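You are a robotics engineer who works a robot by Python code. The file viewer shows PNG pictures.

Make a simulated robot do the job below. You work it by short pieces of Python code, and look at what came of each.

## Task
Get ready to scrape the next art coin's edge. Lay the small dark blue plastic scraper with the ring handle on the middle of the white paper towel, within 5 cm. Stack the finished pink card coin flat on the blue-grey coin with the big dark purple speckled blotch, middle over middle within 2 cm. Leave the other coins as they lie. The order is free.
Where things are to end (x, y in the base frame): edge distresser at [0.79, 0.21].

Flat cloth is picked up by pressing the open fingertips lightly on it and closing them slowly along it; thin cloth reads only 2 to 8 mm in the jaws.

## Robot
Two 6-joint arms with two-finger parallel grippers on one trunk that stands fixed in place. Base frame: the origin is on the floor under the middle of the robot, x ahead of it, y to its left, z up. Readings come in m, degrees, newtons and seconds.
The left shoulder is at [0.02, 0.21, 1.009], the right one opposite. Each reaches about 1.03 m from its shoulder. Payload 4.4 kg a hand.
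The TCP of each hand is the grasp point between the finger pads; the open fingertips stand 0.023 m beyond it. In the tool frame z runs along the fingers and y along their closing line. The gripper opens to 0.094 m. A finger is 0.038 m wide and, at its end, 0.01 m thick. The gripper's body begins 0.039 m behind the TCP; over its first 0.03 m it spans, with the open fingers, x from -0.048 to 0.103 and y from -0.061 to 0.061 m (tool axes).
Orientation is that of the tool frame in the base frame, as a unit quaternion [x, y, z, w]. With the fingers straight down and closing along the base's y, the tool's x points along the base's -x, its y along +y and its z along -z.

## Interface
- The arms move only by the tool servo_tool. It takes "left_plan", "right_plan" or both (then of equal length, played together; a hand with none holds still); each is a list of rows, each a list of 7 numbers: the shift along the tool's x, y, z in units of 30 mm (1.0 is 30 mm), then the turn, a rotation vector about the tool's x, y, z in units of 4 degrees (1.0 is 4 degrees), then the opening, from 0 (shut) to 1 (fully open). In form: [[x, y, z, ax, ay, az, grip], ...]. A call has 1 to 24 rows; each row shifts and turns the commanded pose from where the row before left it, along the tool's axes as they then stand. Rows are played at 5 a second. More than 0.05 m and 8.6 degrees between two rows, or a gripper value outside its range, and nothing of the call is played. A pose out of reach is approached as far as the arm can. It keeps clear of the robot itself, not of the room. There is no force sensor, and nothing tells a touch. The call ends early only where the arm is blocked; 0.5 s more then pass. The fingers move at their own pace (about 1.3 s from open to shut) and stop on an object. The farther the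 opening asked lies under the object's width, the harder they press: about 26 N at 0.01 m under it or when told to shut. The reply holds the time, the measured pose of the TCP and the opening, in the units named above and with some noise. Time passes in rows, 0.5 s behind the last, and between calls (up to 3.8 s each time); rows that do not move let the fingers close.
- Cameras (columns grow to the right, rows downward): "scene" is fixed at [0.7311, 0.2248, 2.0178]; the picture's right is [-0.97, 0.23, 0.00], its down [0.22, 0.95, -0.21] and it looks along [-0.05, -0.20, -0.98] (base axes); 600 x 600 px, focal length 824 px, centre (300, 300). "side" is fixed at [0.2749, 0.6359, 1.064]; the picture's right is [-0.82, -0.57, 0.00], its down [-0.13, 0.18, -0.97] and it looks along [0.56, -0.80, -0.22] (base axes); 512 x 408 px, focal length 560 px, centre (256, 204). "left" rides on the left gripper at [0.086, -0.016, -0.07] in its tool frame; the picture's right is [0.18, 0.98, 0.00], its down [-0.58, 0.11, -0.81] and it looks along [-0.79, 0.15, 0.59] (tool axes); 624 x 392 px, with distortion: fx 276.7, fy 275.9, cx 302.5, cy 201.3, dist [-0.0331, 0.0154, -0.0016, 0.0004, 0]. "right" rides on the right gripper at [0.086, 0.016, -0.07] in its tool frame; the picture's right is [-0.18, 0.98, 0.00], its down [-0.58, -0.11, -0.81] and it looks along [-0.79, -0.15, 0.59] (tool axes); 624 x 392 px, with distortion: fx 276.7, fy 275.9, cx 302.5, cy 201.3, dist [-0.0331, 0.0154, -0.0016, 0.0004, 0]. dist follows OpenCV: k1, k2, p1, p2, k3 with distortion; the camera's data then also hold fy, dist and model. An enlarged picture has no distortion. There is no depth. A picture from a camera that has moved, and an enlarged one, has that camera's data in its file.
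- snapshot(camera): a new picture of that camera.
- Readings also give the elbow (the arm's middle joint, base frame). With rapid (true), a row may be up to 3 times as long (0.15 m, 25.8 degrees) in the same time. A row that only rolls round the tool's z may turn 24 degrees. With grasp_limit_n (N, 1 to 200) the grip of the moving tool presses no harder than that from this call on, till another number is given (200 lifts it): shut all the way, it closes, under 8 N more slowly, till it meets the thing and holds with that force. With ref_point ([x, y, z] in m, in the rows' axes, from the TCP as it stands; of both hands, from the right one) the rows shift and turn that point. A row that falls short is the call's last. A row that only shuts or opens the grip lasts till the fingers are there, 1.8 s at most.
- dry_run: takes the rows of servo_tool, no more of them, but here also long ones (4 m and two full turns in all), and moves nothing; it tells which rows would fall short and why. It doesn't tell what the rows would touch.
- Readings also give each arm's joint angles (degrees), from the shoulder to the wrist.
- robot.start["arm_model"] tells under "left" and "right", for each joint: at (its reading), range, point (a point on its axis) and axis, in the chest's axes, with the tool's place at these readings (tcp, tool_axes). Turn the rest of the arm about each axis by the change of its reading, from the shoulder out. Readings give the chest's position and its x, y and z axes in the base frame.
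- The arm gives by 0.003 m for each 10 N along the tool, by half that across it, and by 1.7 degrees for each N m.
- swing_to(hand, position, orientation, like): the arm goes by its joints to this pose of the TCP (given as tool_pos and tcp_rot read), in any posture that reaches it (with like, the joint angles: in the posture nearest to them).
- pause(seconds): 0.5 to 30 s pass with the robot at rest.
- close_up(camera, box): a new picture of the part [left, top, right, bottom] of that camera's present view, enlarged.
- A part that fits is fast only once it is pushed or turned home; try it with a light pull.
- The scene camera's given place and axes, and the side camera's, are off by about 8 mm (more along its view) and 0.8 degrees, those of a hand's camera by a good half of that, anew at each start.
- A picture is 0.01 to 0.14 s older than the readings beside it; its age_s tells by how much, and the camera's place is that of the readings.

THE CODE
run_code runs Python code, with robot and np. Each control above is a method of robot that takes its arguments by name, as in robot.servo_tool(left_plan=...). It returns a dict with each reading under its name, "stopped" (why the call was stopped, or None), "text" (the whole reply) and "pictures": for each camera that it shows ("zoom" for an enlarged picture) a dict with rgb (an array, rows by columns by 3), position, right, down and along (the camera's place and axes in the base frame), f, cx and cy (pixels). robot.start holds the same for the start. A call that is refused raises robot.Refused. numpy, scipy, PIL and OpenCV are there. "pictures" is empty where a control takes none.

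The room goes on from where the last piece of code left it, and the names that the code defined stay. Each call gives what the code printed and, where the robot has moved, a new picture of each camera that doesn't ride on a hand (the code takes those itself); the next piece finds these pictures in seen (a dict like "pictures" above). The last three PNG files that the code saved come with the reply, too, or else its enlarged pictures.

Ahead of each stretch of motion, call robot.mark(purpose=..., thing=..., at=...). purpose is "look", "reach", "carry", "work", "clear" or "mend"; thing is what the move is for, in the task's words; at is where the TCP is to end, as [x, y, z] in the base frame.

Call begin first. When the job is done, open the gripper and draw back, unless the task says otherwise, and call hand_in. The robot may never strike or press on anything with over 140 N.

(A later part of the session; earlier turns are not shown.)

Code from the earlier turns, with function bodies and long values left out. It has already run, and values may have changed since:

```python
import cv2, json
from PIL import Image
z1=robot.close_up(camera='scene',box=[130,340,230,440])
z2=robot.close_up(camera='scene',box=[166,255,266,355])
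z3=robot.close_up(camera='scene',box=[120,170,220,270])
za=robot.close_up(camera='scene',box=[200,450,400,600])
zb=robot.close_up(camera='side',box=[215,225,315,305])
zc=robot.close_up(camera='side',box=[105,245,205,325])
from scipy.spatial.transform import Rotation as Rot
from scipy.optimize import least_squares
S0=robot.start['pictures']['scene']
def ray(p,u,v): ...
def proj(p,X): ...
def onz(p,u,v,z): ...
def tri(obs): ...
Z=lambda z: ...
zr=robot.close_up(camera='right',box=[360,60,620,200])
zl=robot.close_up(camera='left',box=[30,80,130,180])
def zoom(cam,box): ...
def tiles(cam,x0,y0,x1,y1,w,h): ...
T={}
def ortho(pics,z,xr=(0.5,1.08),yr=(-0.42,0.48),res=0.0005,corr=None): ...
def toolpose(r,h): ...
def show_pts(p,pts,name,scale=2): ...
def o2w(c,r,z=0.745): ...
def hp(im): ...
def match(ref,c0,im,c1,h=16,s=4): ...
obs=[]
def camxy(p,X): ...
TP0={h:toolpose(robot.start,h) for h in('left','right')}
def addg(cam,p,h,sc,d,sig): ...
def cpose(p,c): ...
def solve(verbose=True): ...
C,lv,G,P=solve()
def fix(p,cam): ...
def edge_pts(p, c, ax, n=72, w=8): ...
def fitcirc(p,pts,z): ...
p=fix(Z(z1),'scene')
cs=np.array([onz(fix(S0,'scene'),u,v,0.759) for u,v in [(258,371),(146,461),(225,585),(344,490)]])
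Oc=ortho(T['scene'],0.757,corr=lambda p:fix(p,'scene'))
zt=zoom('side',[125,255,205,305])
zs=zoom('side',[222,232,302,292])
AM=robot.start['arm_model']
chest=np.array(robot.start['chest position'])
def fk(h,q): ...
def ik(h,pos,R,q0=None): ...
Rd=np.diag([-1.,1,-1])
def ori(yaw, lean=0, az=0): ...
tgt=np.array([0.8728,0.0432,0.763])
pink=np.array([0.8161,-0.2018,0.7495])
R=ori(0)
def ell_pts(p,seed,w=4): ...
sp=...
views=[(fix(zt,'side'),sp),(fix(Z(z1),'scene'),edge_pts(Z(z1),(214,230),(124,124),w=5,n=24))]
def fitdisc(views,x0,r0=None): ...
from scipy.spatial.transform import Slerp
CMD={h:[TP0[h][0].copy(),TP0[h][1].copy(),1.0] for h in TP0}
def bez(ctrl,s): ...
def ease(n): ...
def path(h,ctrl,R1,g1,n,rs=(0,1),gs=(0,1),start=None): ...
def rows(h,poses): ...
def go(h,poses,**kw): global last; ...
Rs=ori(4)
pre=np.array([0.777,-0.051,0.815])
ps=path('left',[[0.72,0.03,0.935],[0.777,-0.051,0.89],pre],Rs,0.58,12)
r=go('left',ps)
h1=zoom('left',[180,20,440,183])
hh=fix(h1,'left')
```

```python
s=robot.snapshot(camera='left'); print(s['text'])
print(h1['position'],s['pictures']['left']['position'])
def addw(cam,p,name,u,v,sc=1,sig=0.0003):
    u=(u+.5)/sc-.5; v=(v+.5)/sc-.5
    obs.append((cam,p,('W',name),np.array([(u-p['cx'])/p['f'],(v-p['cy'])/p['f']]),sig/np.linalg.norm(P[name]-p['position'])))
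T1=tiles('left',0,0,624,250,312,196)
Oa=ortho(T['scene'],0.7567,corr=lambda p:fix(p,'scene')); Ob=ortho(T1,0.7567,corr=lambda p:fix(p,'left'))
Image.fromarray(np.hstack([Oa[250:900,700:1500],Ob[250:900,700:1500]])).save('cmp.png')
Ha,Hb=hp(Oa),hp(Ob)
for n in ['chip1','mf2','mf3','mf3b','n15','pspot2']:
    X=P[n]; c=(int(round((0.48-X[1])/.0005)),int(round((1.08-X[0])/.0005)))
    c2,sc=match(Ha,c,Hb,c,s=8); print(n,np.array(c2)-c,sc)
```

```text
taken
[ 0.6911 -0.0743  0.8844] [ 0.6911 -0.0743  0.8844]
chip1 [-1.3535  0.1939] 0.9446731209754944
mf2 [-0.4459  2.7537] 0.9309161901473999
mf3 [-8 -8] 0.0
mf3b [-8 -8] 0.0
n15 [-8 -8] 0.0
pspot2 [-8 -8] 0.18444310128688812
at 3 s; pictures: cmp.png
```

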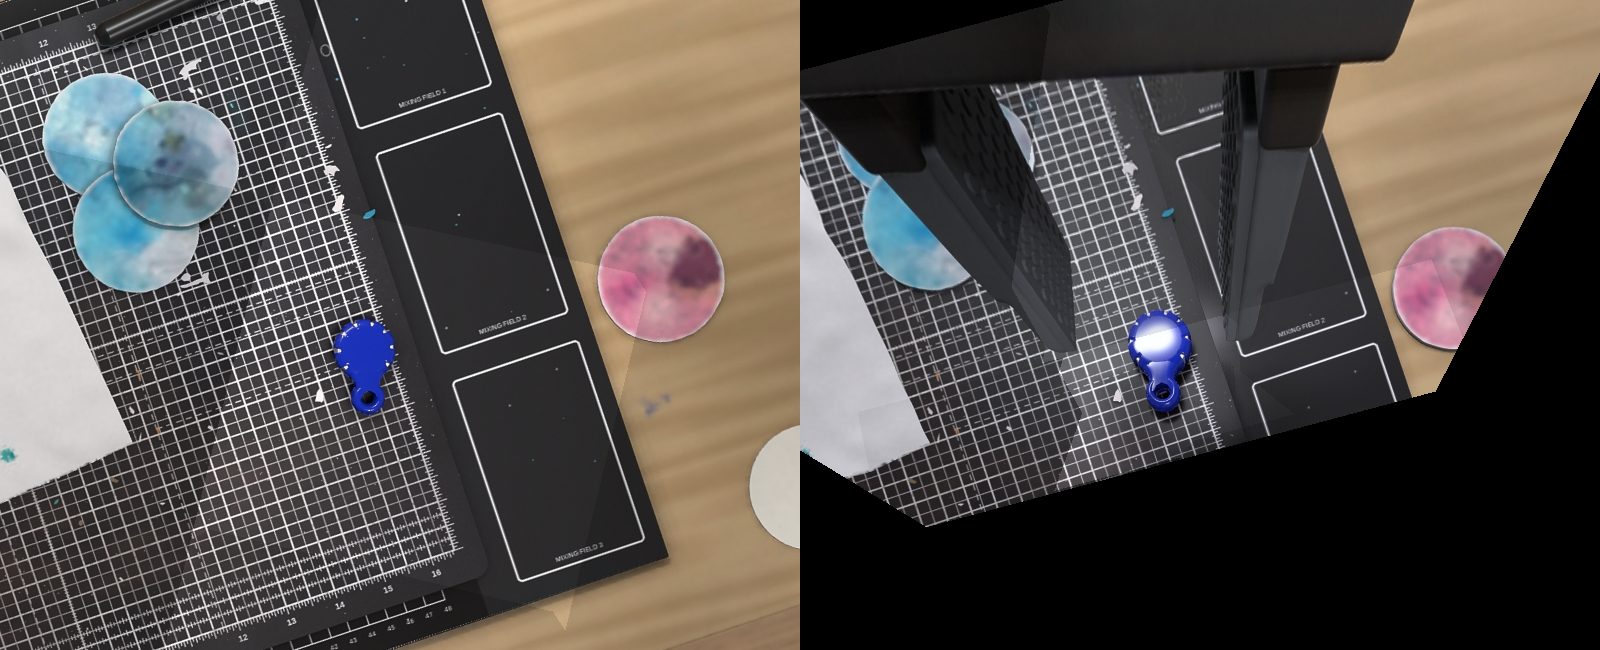

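```python
robot.mark(purpose='reach',thing='small dark blue plastic scraper',at=[0.777,-0.0508,0.7815])
gp=np.array([0.777,-0.0505,0.7816])
ps=path('left',[gp],Rs,0.52,5)
ps+=[[gp,Rs,0.0]]
r=go('left',ps,grasp_limit_n=15)
h2=zoom('left',[180,60,440,223]); Image.fromarray(h2['rgb']).save('h2.png')
s2=zoom('side',[205,225,295,297]); Image.fromarray(s2['rgb']).resize((1024,816),Image.LANCZOS).save('s2.png')
```

```text
t 5.9 stopped None pos [ 0.7765 -0.051   0.7815] err mm [-0.5 -0.5 -0.1] rot err [0.2291 0.008  0.0131] open 0.0296 [-21.5, 77.8, 0.0, 54.0, -22.3, 58.0, 39.1]
at 6 s; pictures: scene, side, h2.png, s2.png
```

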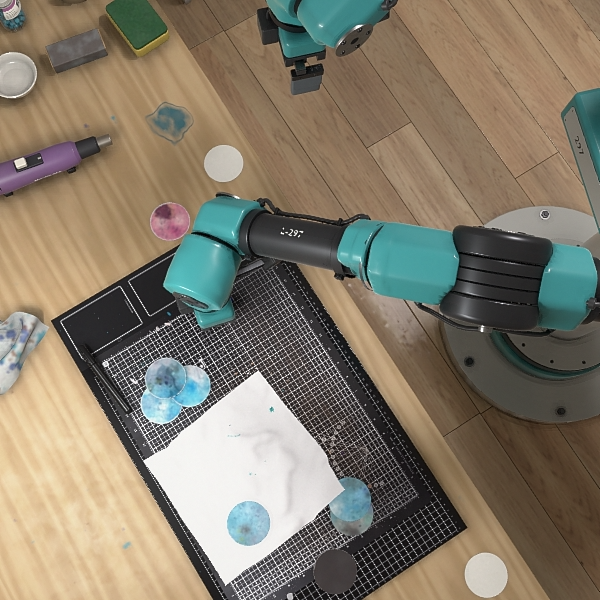

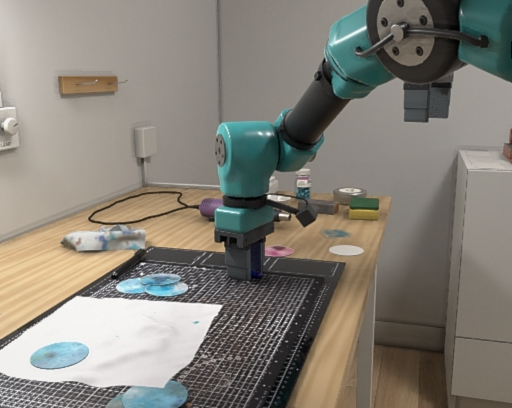

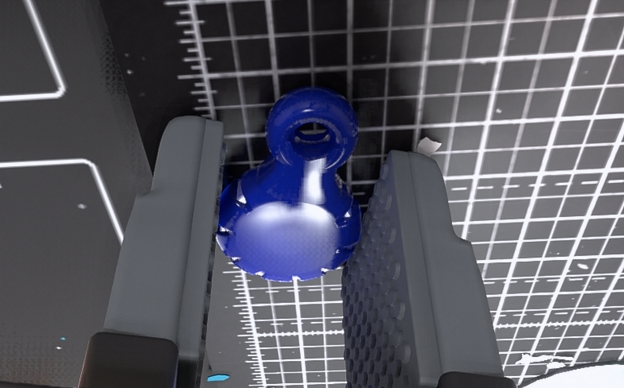

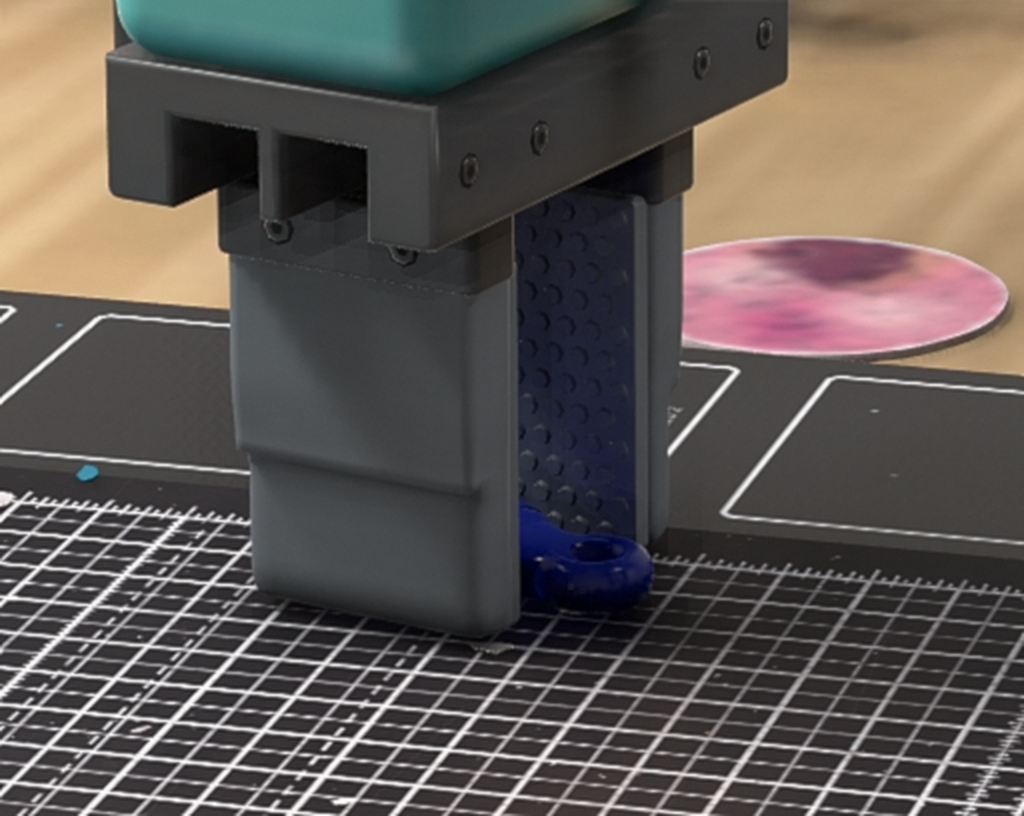

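```python
pl=np.array([0.794,0.2085,0.7838])
robot.mark(purpose='carry',thing='small dark blue plastic scraper',at=pl.tolist())
ps=path('left',[gp+[0,0,0.085],pl+[0,0,0.085],pl+[0,0,0.004]],Rs,0.0,14)
ps+=[[pl+[0,0,0.0015],Rs,0.],[pl,Rs,0.]]
r=go('left',ps)
h3=zoom('left',[180,60,440,223]); Image.fromarray(h3['rgb']).save('h3.png')
s3=zoom('side',[80,280,180,360]); Image.fromarray(s3['rgb']).resize((1024,816),Image.LANCZOS).save('s3.png')
```

```text
t 9.4 stopped None pos [0.7942 0.2065 0.7837] err mm [ 0.2 -2.  -0.1] rot err [0.2291 0.008  0.0131] open 0.0295 [-3.7, 67.0, 0.0, 64.4, -25.6, 52.9, 24.1]
at 9 s; pictures: scene, side, h3.png, s3.png
```

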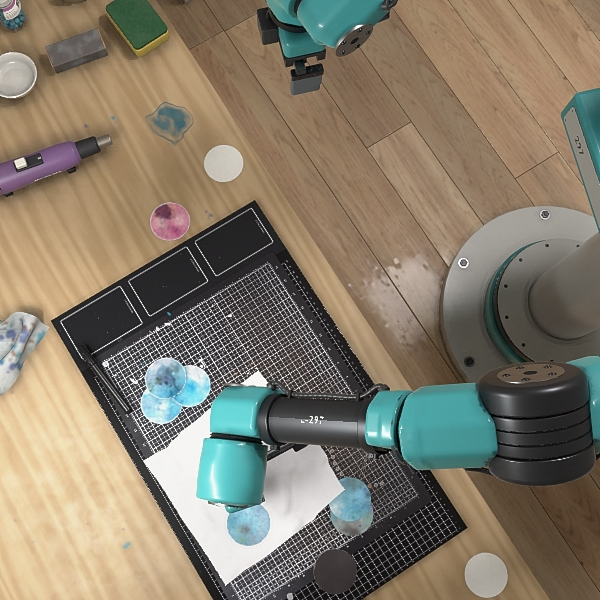

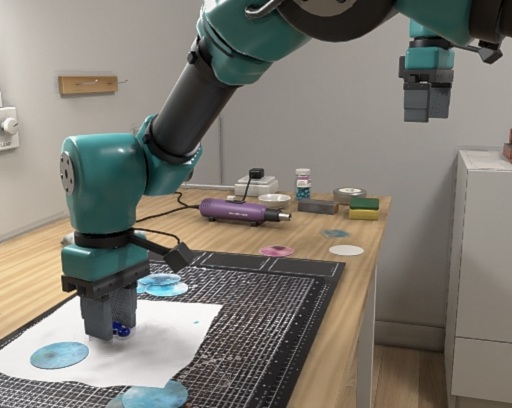

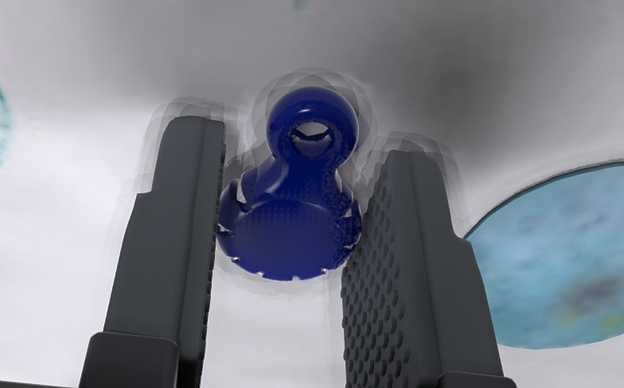

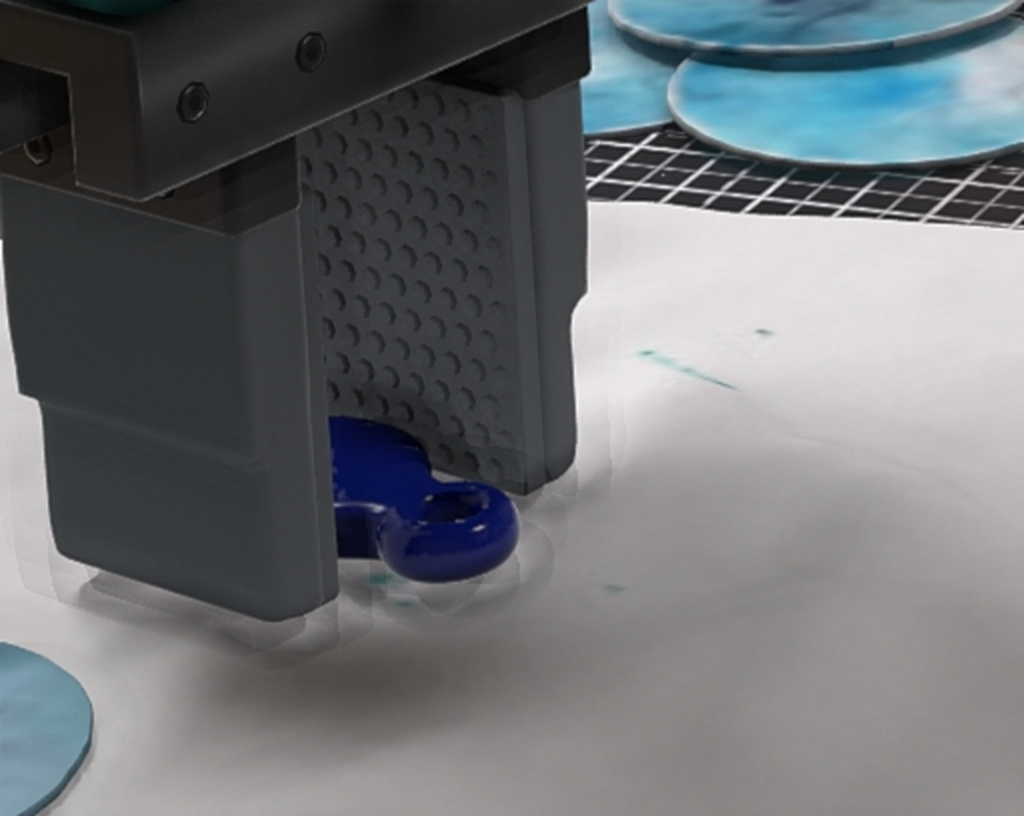

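```python
home=np.array([0.66,0.23,0.94])
robot.mark(purpose='clear',thing='small dark blue plastic scraper',at=home.tolist())
pl2=pl-[0,0,0.0006]
ps=[[pl2,Rs,0.0],[pl2,Rs,0.49]]
ps+=path('left',[pl+[0,0,0.10],home],Rs,1.0,9,gs=(0.3,1),start=ps[-1])
r=go('left',ps)
a=zoom('scene',[190,420,310,560]); Image.fromarray(a['rgb']).save('a.png')
s3=zoom('side',[80,280,180,360]); Image.fromarray(s3['rgb']).save('s3.png')
```

```text
t 12.2 stopped None pos [0.6587 0.2286 0.9391] err mm [-1.3 -1.4 -0.9] rot err [ 0.1146  0.004  -0.1015] open 0.0915 [-7.2, 40.1, 0.0, 97.3, -27.1, 48.7, 30.3]
at 12 s; pictures: scene, side, a.png, s3.png
```

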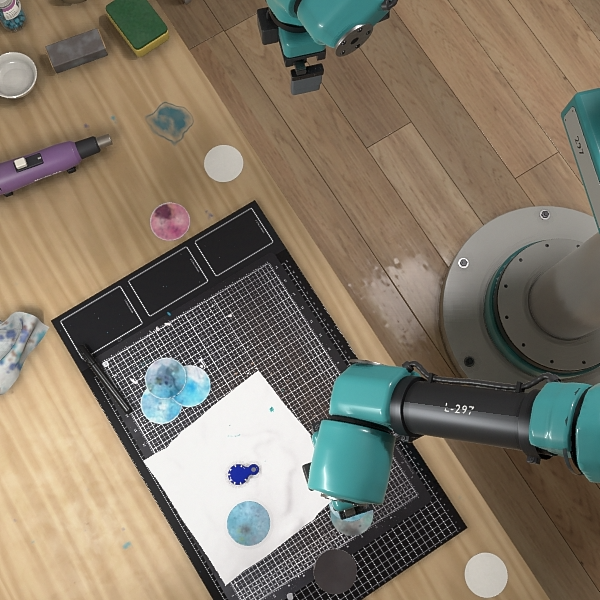

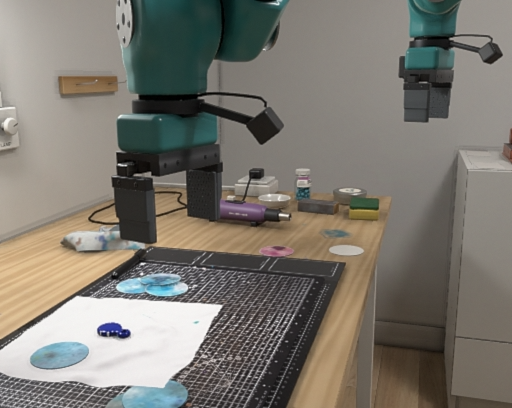

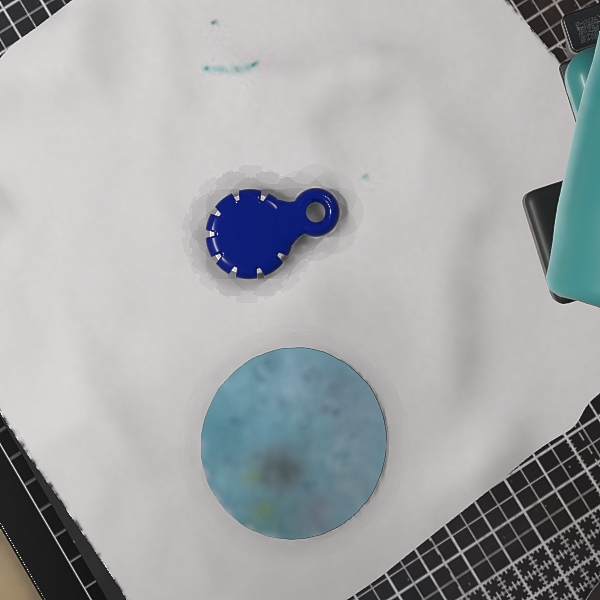

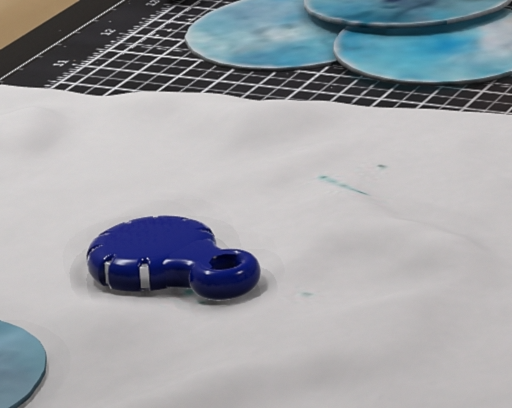

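```python
print('scraper now',onz(fix(a,'scene'),270,226,0.765))
Rp=ori(80); OFF=0.009
pk=np.array([0.8161,-0.2018,0.7495])+Rp[:,0]*OFF+[0,0,0.023]
for lean in (10,11,12,13):
    R=ori(16.5,lean,16.5); c=np.array([0.873,0.0429,0.768]); t=c-R@np.array([-OFF,0,0.023]); print(lean,t,ik('right',t,R),ik('right',t+[0,0,.04],R))
pre=pk+[0,0,0.03]
ps=path('right',[[0.72,-0.255,0.98],pre+[0,0,0.08],pre],Rp,0.85,16,rs=(0,1))
d=robot.dry_run(right_plan=rows('right',ps))['text']; print(d)
assert 'every row' in d
robot.mark(purpose='reach',thing='pink card coin',at=pk.tolist())
r=go('right',ps)
h4=zoom('right',[130,20,500,252]); hh=fix(h4,'right')
th=np.linspace(0,2*np.pi,24,endpoint=False)
show_pts(hh,np.c_[0.8161+0.0318*np.cos(th),-0.2018+0.0318*np.sin(th),np.full(24,0.7509)],'h4.png')
s4=zoom('side',[230,205,330,285]); Image.fromarray(s4['rgb']).resize((1024,816),Image.LANCZOS).save('s4.png')
```

```text
scraper now [0.7903 0.2078 0.765 ]
10 [0.8607 0.0392 0.7891] (array([-19. ,  91.6,   0. ,  19.4, -21.1,  66.6,   8.9]), 0.0) (array([-19.9,  87.6,   0. ,  22.7, -20.9,  67.6,   9.4]), 0.0)
11 [0.8603 0.0391 0.7889] (array([-19. ,  88.5,   0. ,  26.7, -22. ,  61.7,  10.6]), 0.0) (array([-19.9,  85.3,   0. ,  28.2, -21.7,  63.7,  10.7]), 0.0)
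12 [0.86   0.039  0.7886] (array([-18.9,  86.8,   0. ,  30.9, -22.7,  58.5,  11.8]), 0.0) (array([-19.8,  83.7,   0. ,  32.1, -22.3,  60.6,  11.8]), 0.0)
13 [0.8596 0.0389 0.7884] (array([-18.9,  85.4,   0. ,  34.2, -23.5,  55.7,  12.8]), 0.0) (array([-19.8,  82.4,   0. ,  35.2, -23. ,  57.9,  12.7]), 0.0)
every row is in reach
t 16.0 stopped None pos [ 0.8141 -0.2115  0.8032] err mm [-0.4372 -0.8367  0.7   ] rot err [ 0.0141  0.1614 -0.1395] open 0.0801 [-3.9, 68.7, 0.0, 56.8, -23.6, 58.4, -62.7]
at 16 s; pictures: scene, side, h4.png, s4.png
```

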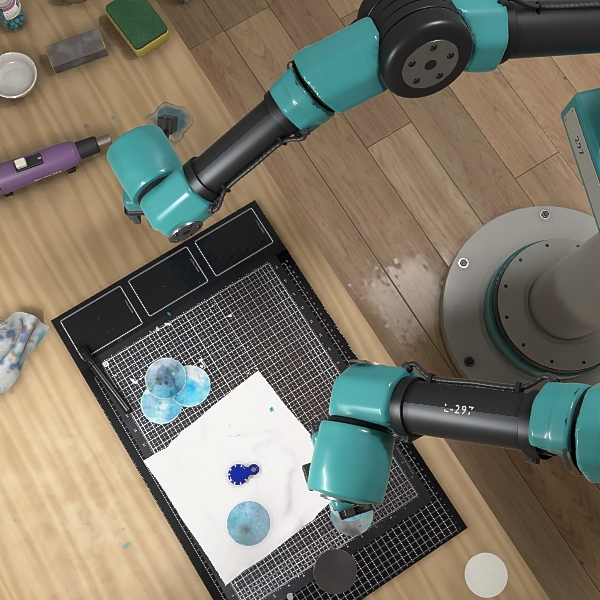

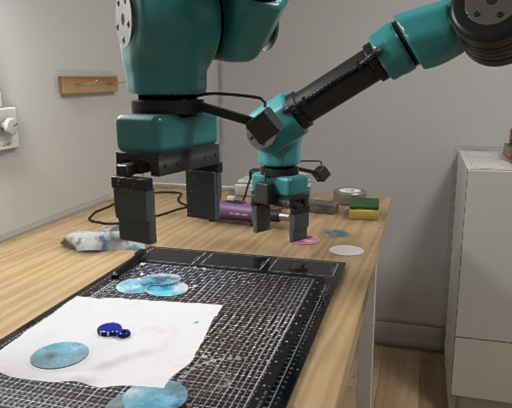

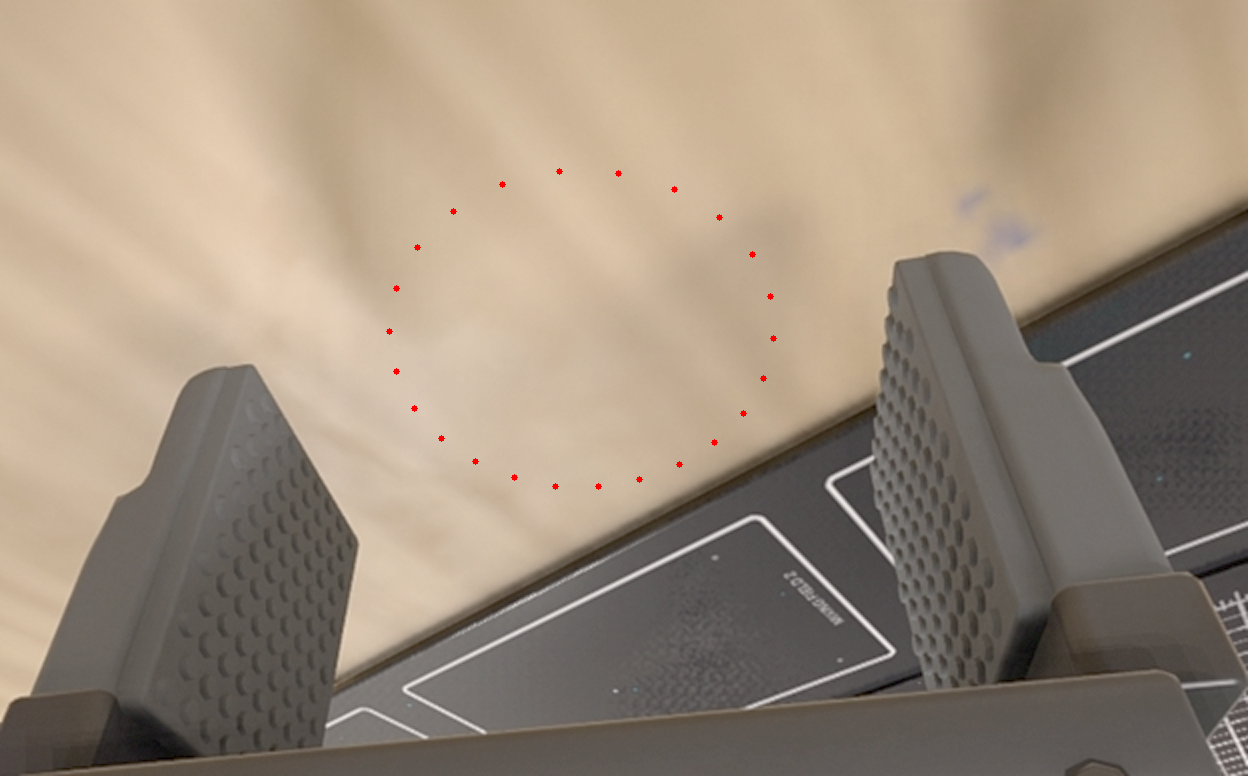

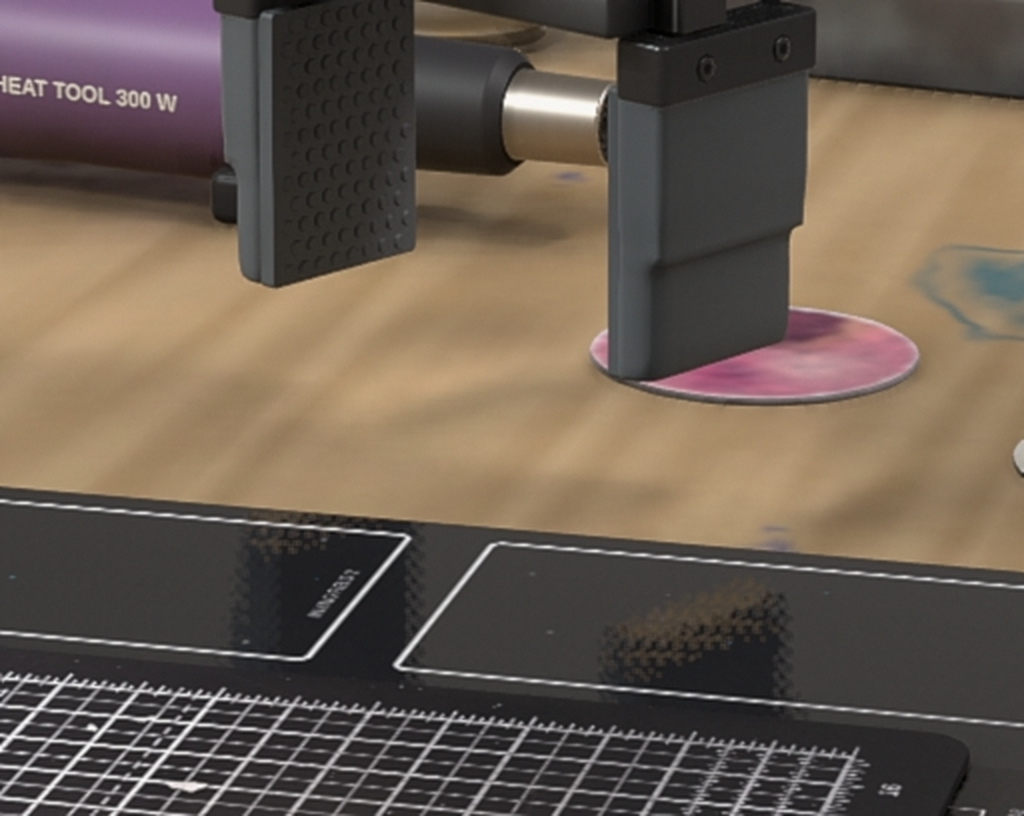

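```python
s=robot.snapshot(camera='right'); Image.fromarray(s['pictures']['right']['rgb']).resize((1248,784),Image.LANCZOS).save('r1.png')
s5=zoom('side',[272,215,352,275]); Image.fromarray(s5['rgb']).resize((1536,1224),Image.LANCZOS).save('s5.png')
a5=zoom('scene',[90,70,270,250]); Image.fromarray(a5['rgb']).save('a5.png')
pts=(np.array([(591,353),(610,330),(800,308),(860,317),(900,333),(919,354),(900,376),(850,392),(770,400),(690,394)])+.5)/2-.5
print(fitcirc(fix(s4,'side'),pts,0.7509))
```

```text
[ 0.8119 -0.2945  0.0317]
at 16 s; pictures: r1.png, s5.png, a5.png
```

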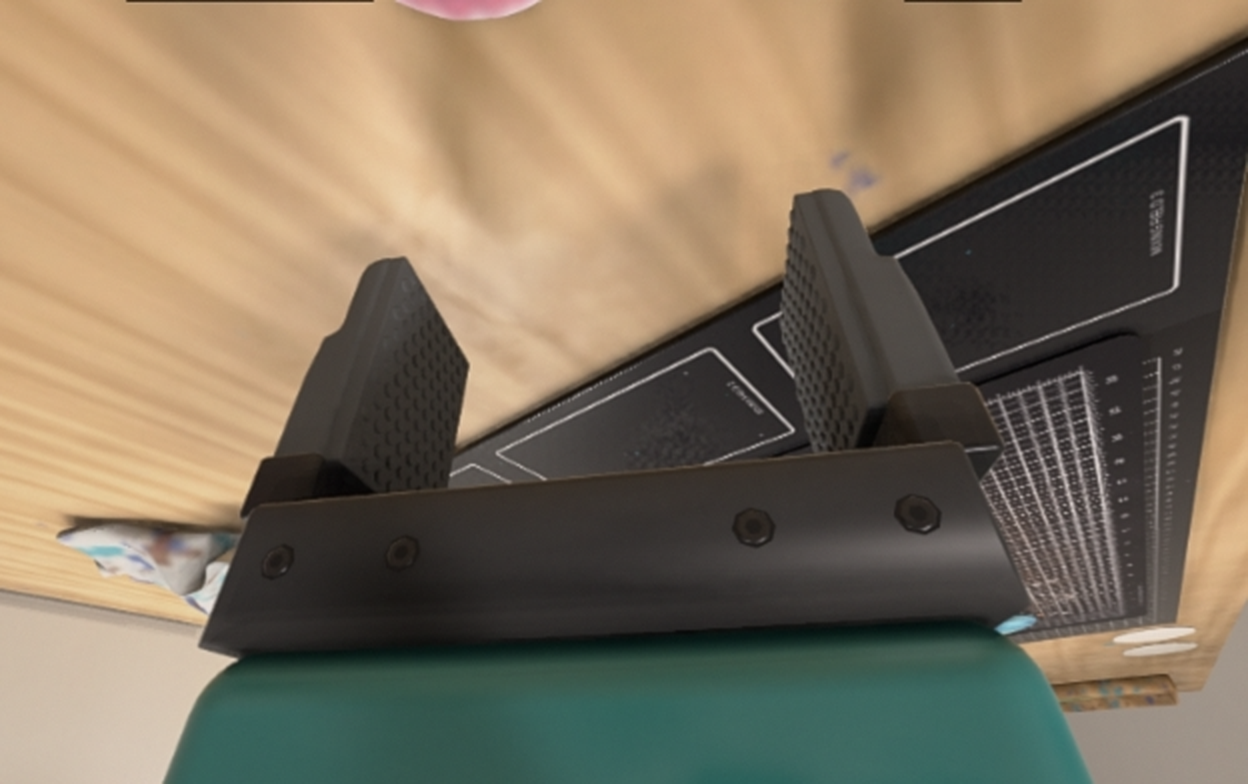

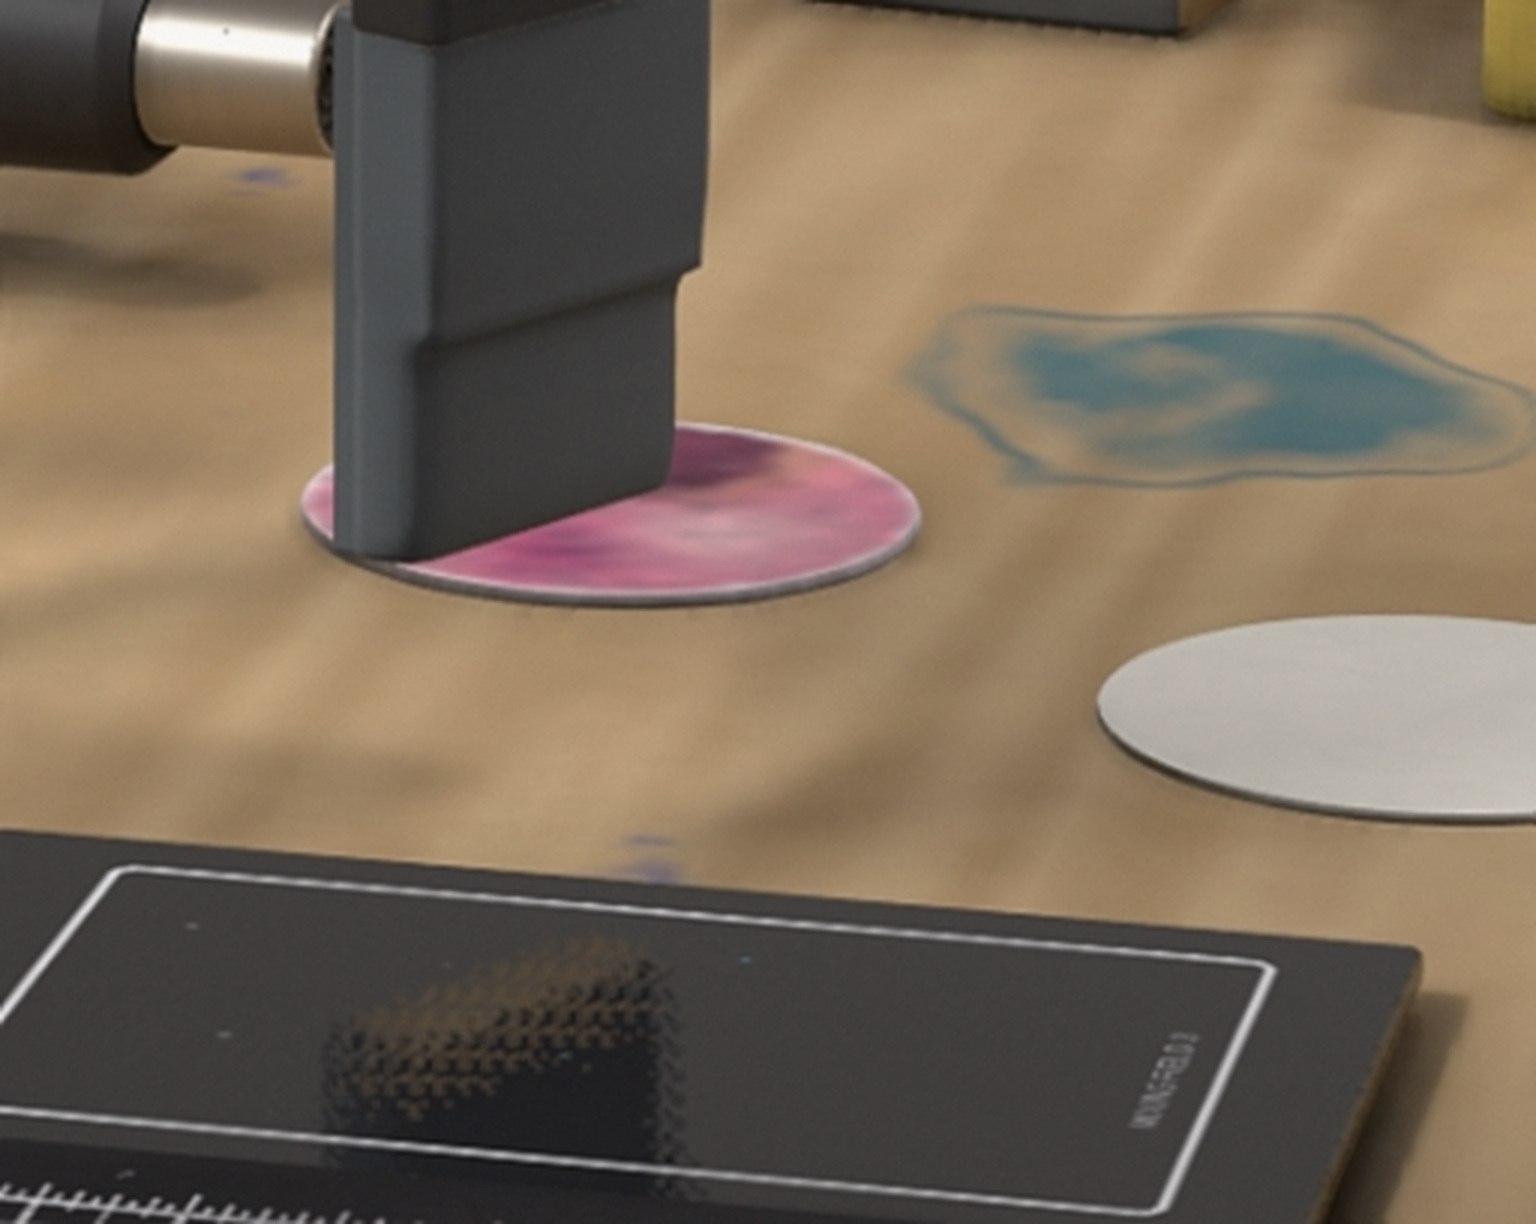

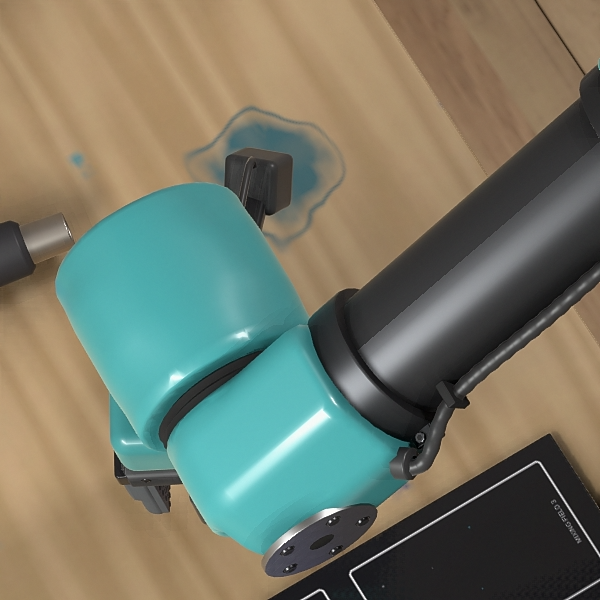

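```python
pinkc=np.array([0.8119,-0.2945,0.7495])
pk=pinkc+Rp[:,0]*OFF+[0,0,0.023]
pre=pk+[0,0,0.018]
robot.mark(purpose='reach',thing='pink card coin',at=pk.tolist())
ps=path('right',[pk+[0,0,0.034],pre],Rp,0.85,7)
r=go('right',ps)
h5=zoom('right',[170,60,450,236]); hh=fix(h5,'right')
show_pts(hh,np.c_[pinkc[0]+0.0318*np.cos(th),pinkc[1]+0.0318*np.sin(th),np.full(24,0.7509)],'h5.png')
s6=zoom('side',[262,195,352,267]); Image.fromarray(s6['rgb']).resize((1024,816),Image.LANCZOS).save('s6.png')
```

```text
t 17.8 stopped None pos [ 0.8108 -0.304   0.7912] err mm [ 0.4628 -0.6367  0.7   ] rot err [ 0.1019  0.235  -0.1395] open 0.0801 [2.8, 67.7, 0.0, 55.7, -23.7, 58.1, -69.6]
at 18 s; pictures: scene, side, h5.png, s6.png
```

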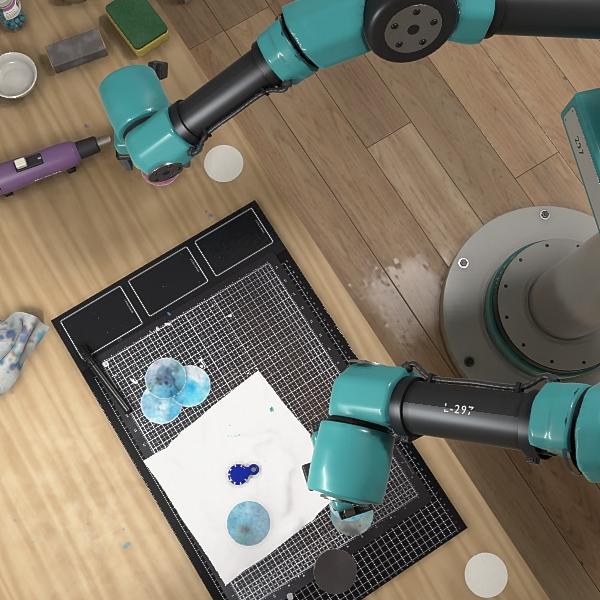

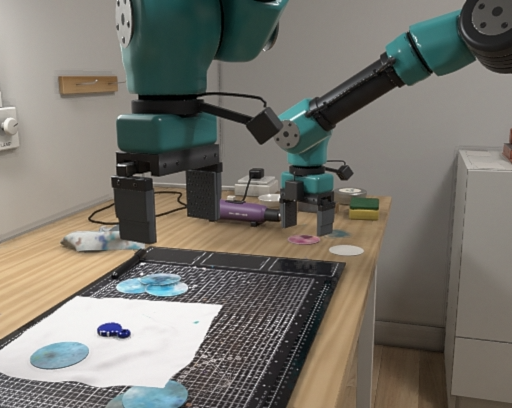

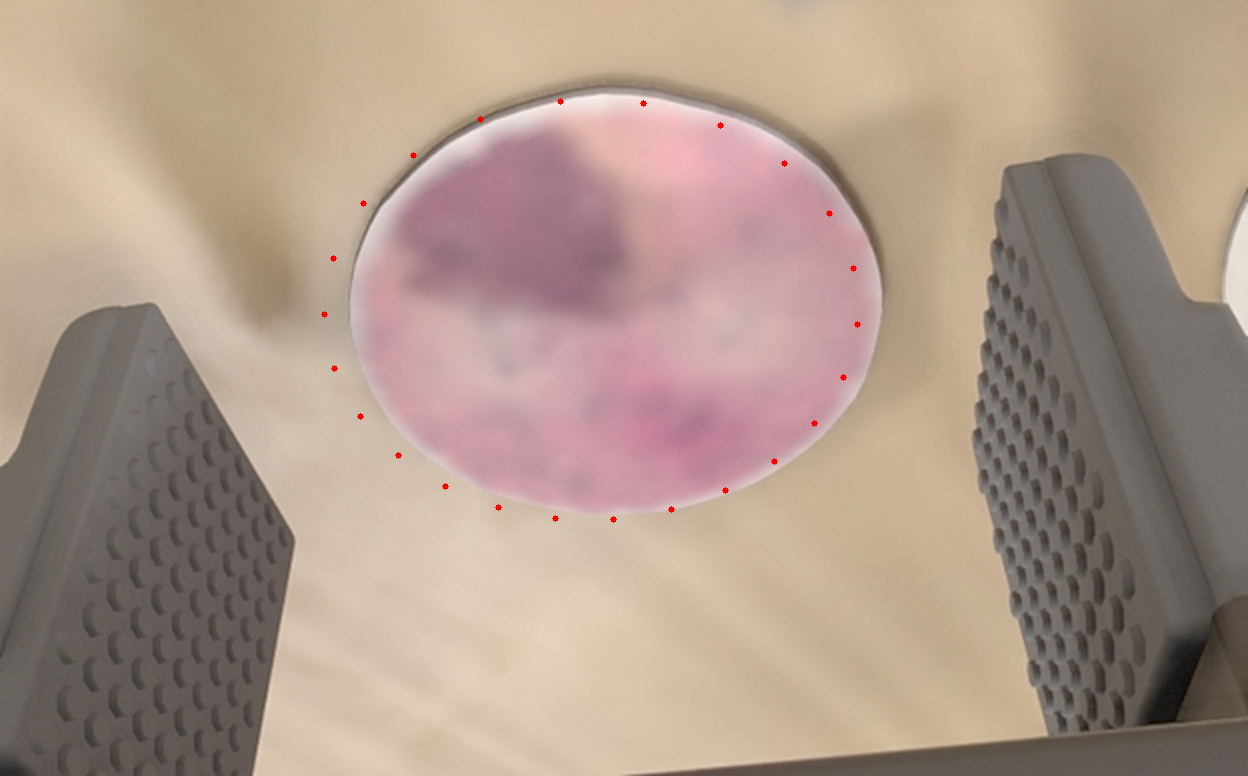

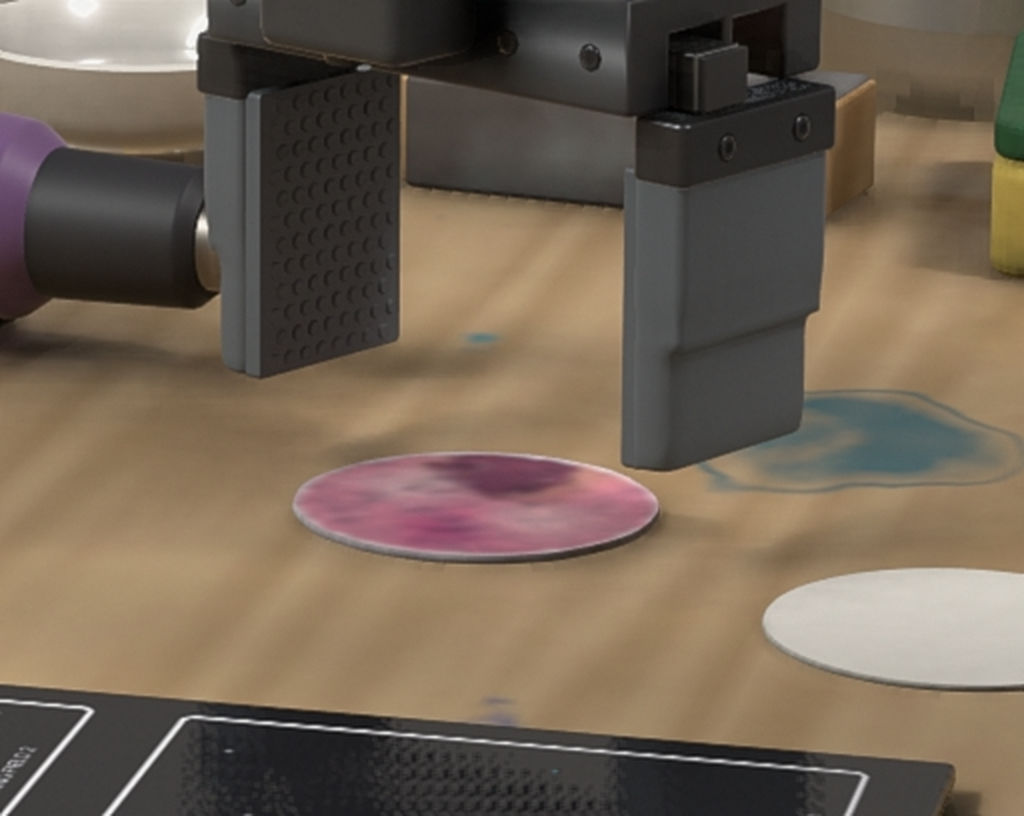

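```python
hp_=(np.array([(352,305),(360,250),(385,198),(430,153),(490,119),(550,100),(605,93),(670,101),(730,119),(790,152),(840,200),(872,255),(882,305),(872,360),(845,410),(800,453),(740,488),(680,507),(605,514),(530,505),(470,482),(410,436),(372,380)])+.5)/2-.5
for z in (0.750,0.751,0.752,0.753): print(z,fitcirc(hh,hp_,z))
sp6=(np.array([(294,503),(310,482),(360,463),(420,453),(480,451),(540,456),(600,468),(645,489),(659,510),(640,531),(590,547),(530,555),(480,556),(420,552),(360,541),(310,522)])+.5)/2-.5
for z in (0.750,0.751,0.752,0.753): print(z,fitcirc(fix(s6,'side'),sp6,z))
print(fitdisc([(hh,hp_),(fix(s6,'side'),sp6)],np.r_[pinkc,0,0,.0318]))
print(h5['position'], h5['right'],h5['along'])
# settled TCP from the camera pose
def tcp_from(p,h):
    p0=T[h][0]; t0,R0_=TP0[h]
    B0=cpose(p0,np.zeros(6))[1]; B=cpose(p,np.zeros(6))[1]
    R=B@B0.T@R0_; return p['position']-R@R0_.T@(p0['position']-t0),R
t,R=tcp_from(h5,'right'); print(t,(t-CMD['right'][0])*1000,np.degrees(Rot.from_matrix(R@Rp.T).as_rotvec()))
```

```text
0.75 [ 0.809  -0.2936  0.0319]
0.751 [ 0.8088 -0.2944  0.0316]
0.752 [ 0.8085 -0.2952  0.0313]
0.753 [ 0.8082 -0.296   0.031 ]
0.75 [ 0.8132 -0.2975  0.0318]
0.751 [ 0.8116 -0.2946  0.0317]
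0.752 [ 0.8099 -0.2917  0.0316]
0.753 [ 0.8082 -0.2887  0.0315]
[ 0.8092 -0.2946  0.7515 -0.0157 -0.0143  0.0317]
[ 0.7786 -0.3867  0.8618] [-0.935   0.3548  0.0034] [ 0.2842  0.7547 -0.5913]
[ 0.8088 -0.3031  0.7899] [-1.5475  0.2912 -0.6414] [ 0.0213  0.3843 -0.1601]
at 18 s; pictures: none, as the robot has not moved
```

```python
pinkc=np.array([0.8098,-0.2944,0.7495])
pk=pinkc+Rp[:,0]*OFF+[0,0,0.023-0.0012]
robot.mark(purpose='reach',thing='pink card coin',at=pk.tolist())
ps=path('right',[pk],Rp,0.80,5)
r=go('right',ps)
h6=zoom('right',[170,90,450,266]); Image.fromarray(h6['rgb']).resize((1248,784),Image.LANCZOS).save('h6.png')
s7=zoom('side',[266,200,346,264]); Image.fromarray(s7['rgb']).resize((1536,1224),Image.LANCZOS).save('s7.png')
t,R=tcp_from(h6,'right'); print(t,(t-CMD['right'][0])*1000,np.degrees(Rot.from_matrix(R@Rp.T).as_rotvec()))
```

```text
t 19.0 stopped None pos [ 0.8081 -0.3056  0.7724] err mm [-0.1372 -2.3367  1.1   ] rot err [-0.0736  0.0878 -0.1395] open 0.0759 [3.3, 68.4, 0.0, 56.8, -24.3, 56.2, -69.2]
[ 0.8051 -0.3044  0.7733] [-3.1118 -1.1083  1.9741] [ 0.0006  0.2977 -0.1101]
at 19 s; pictures: scene, side, h6.png, s7.png
```

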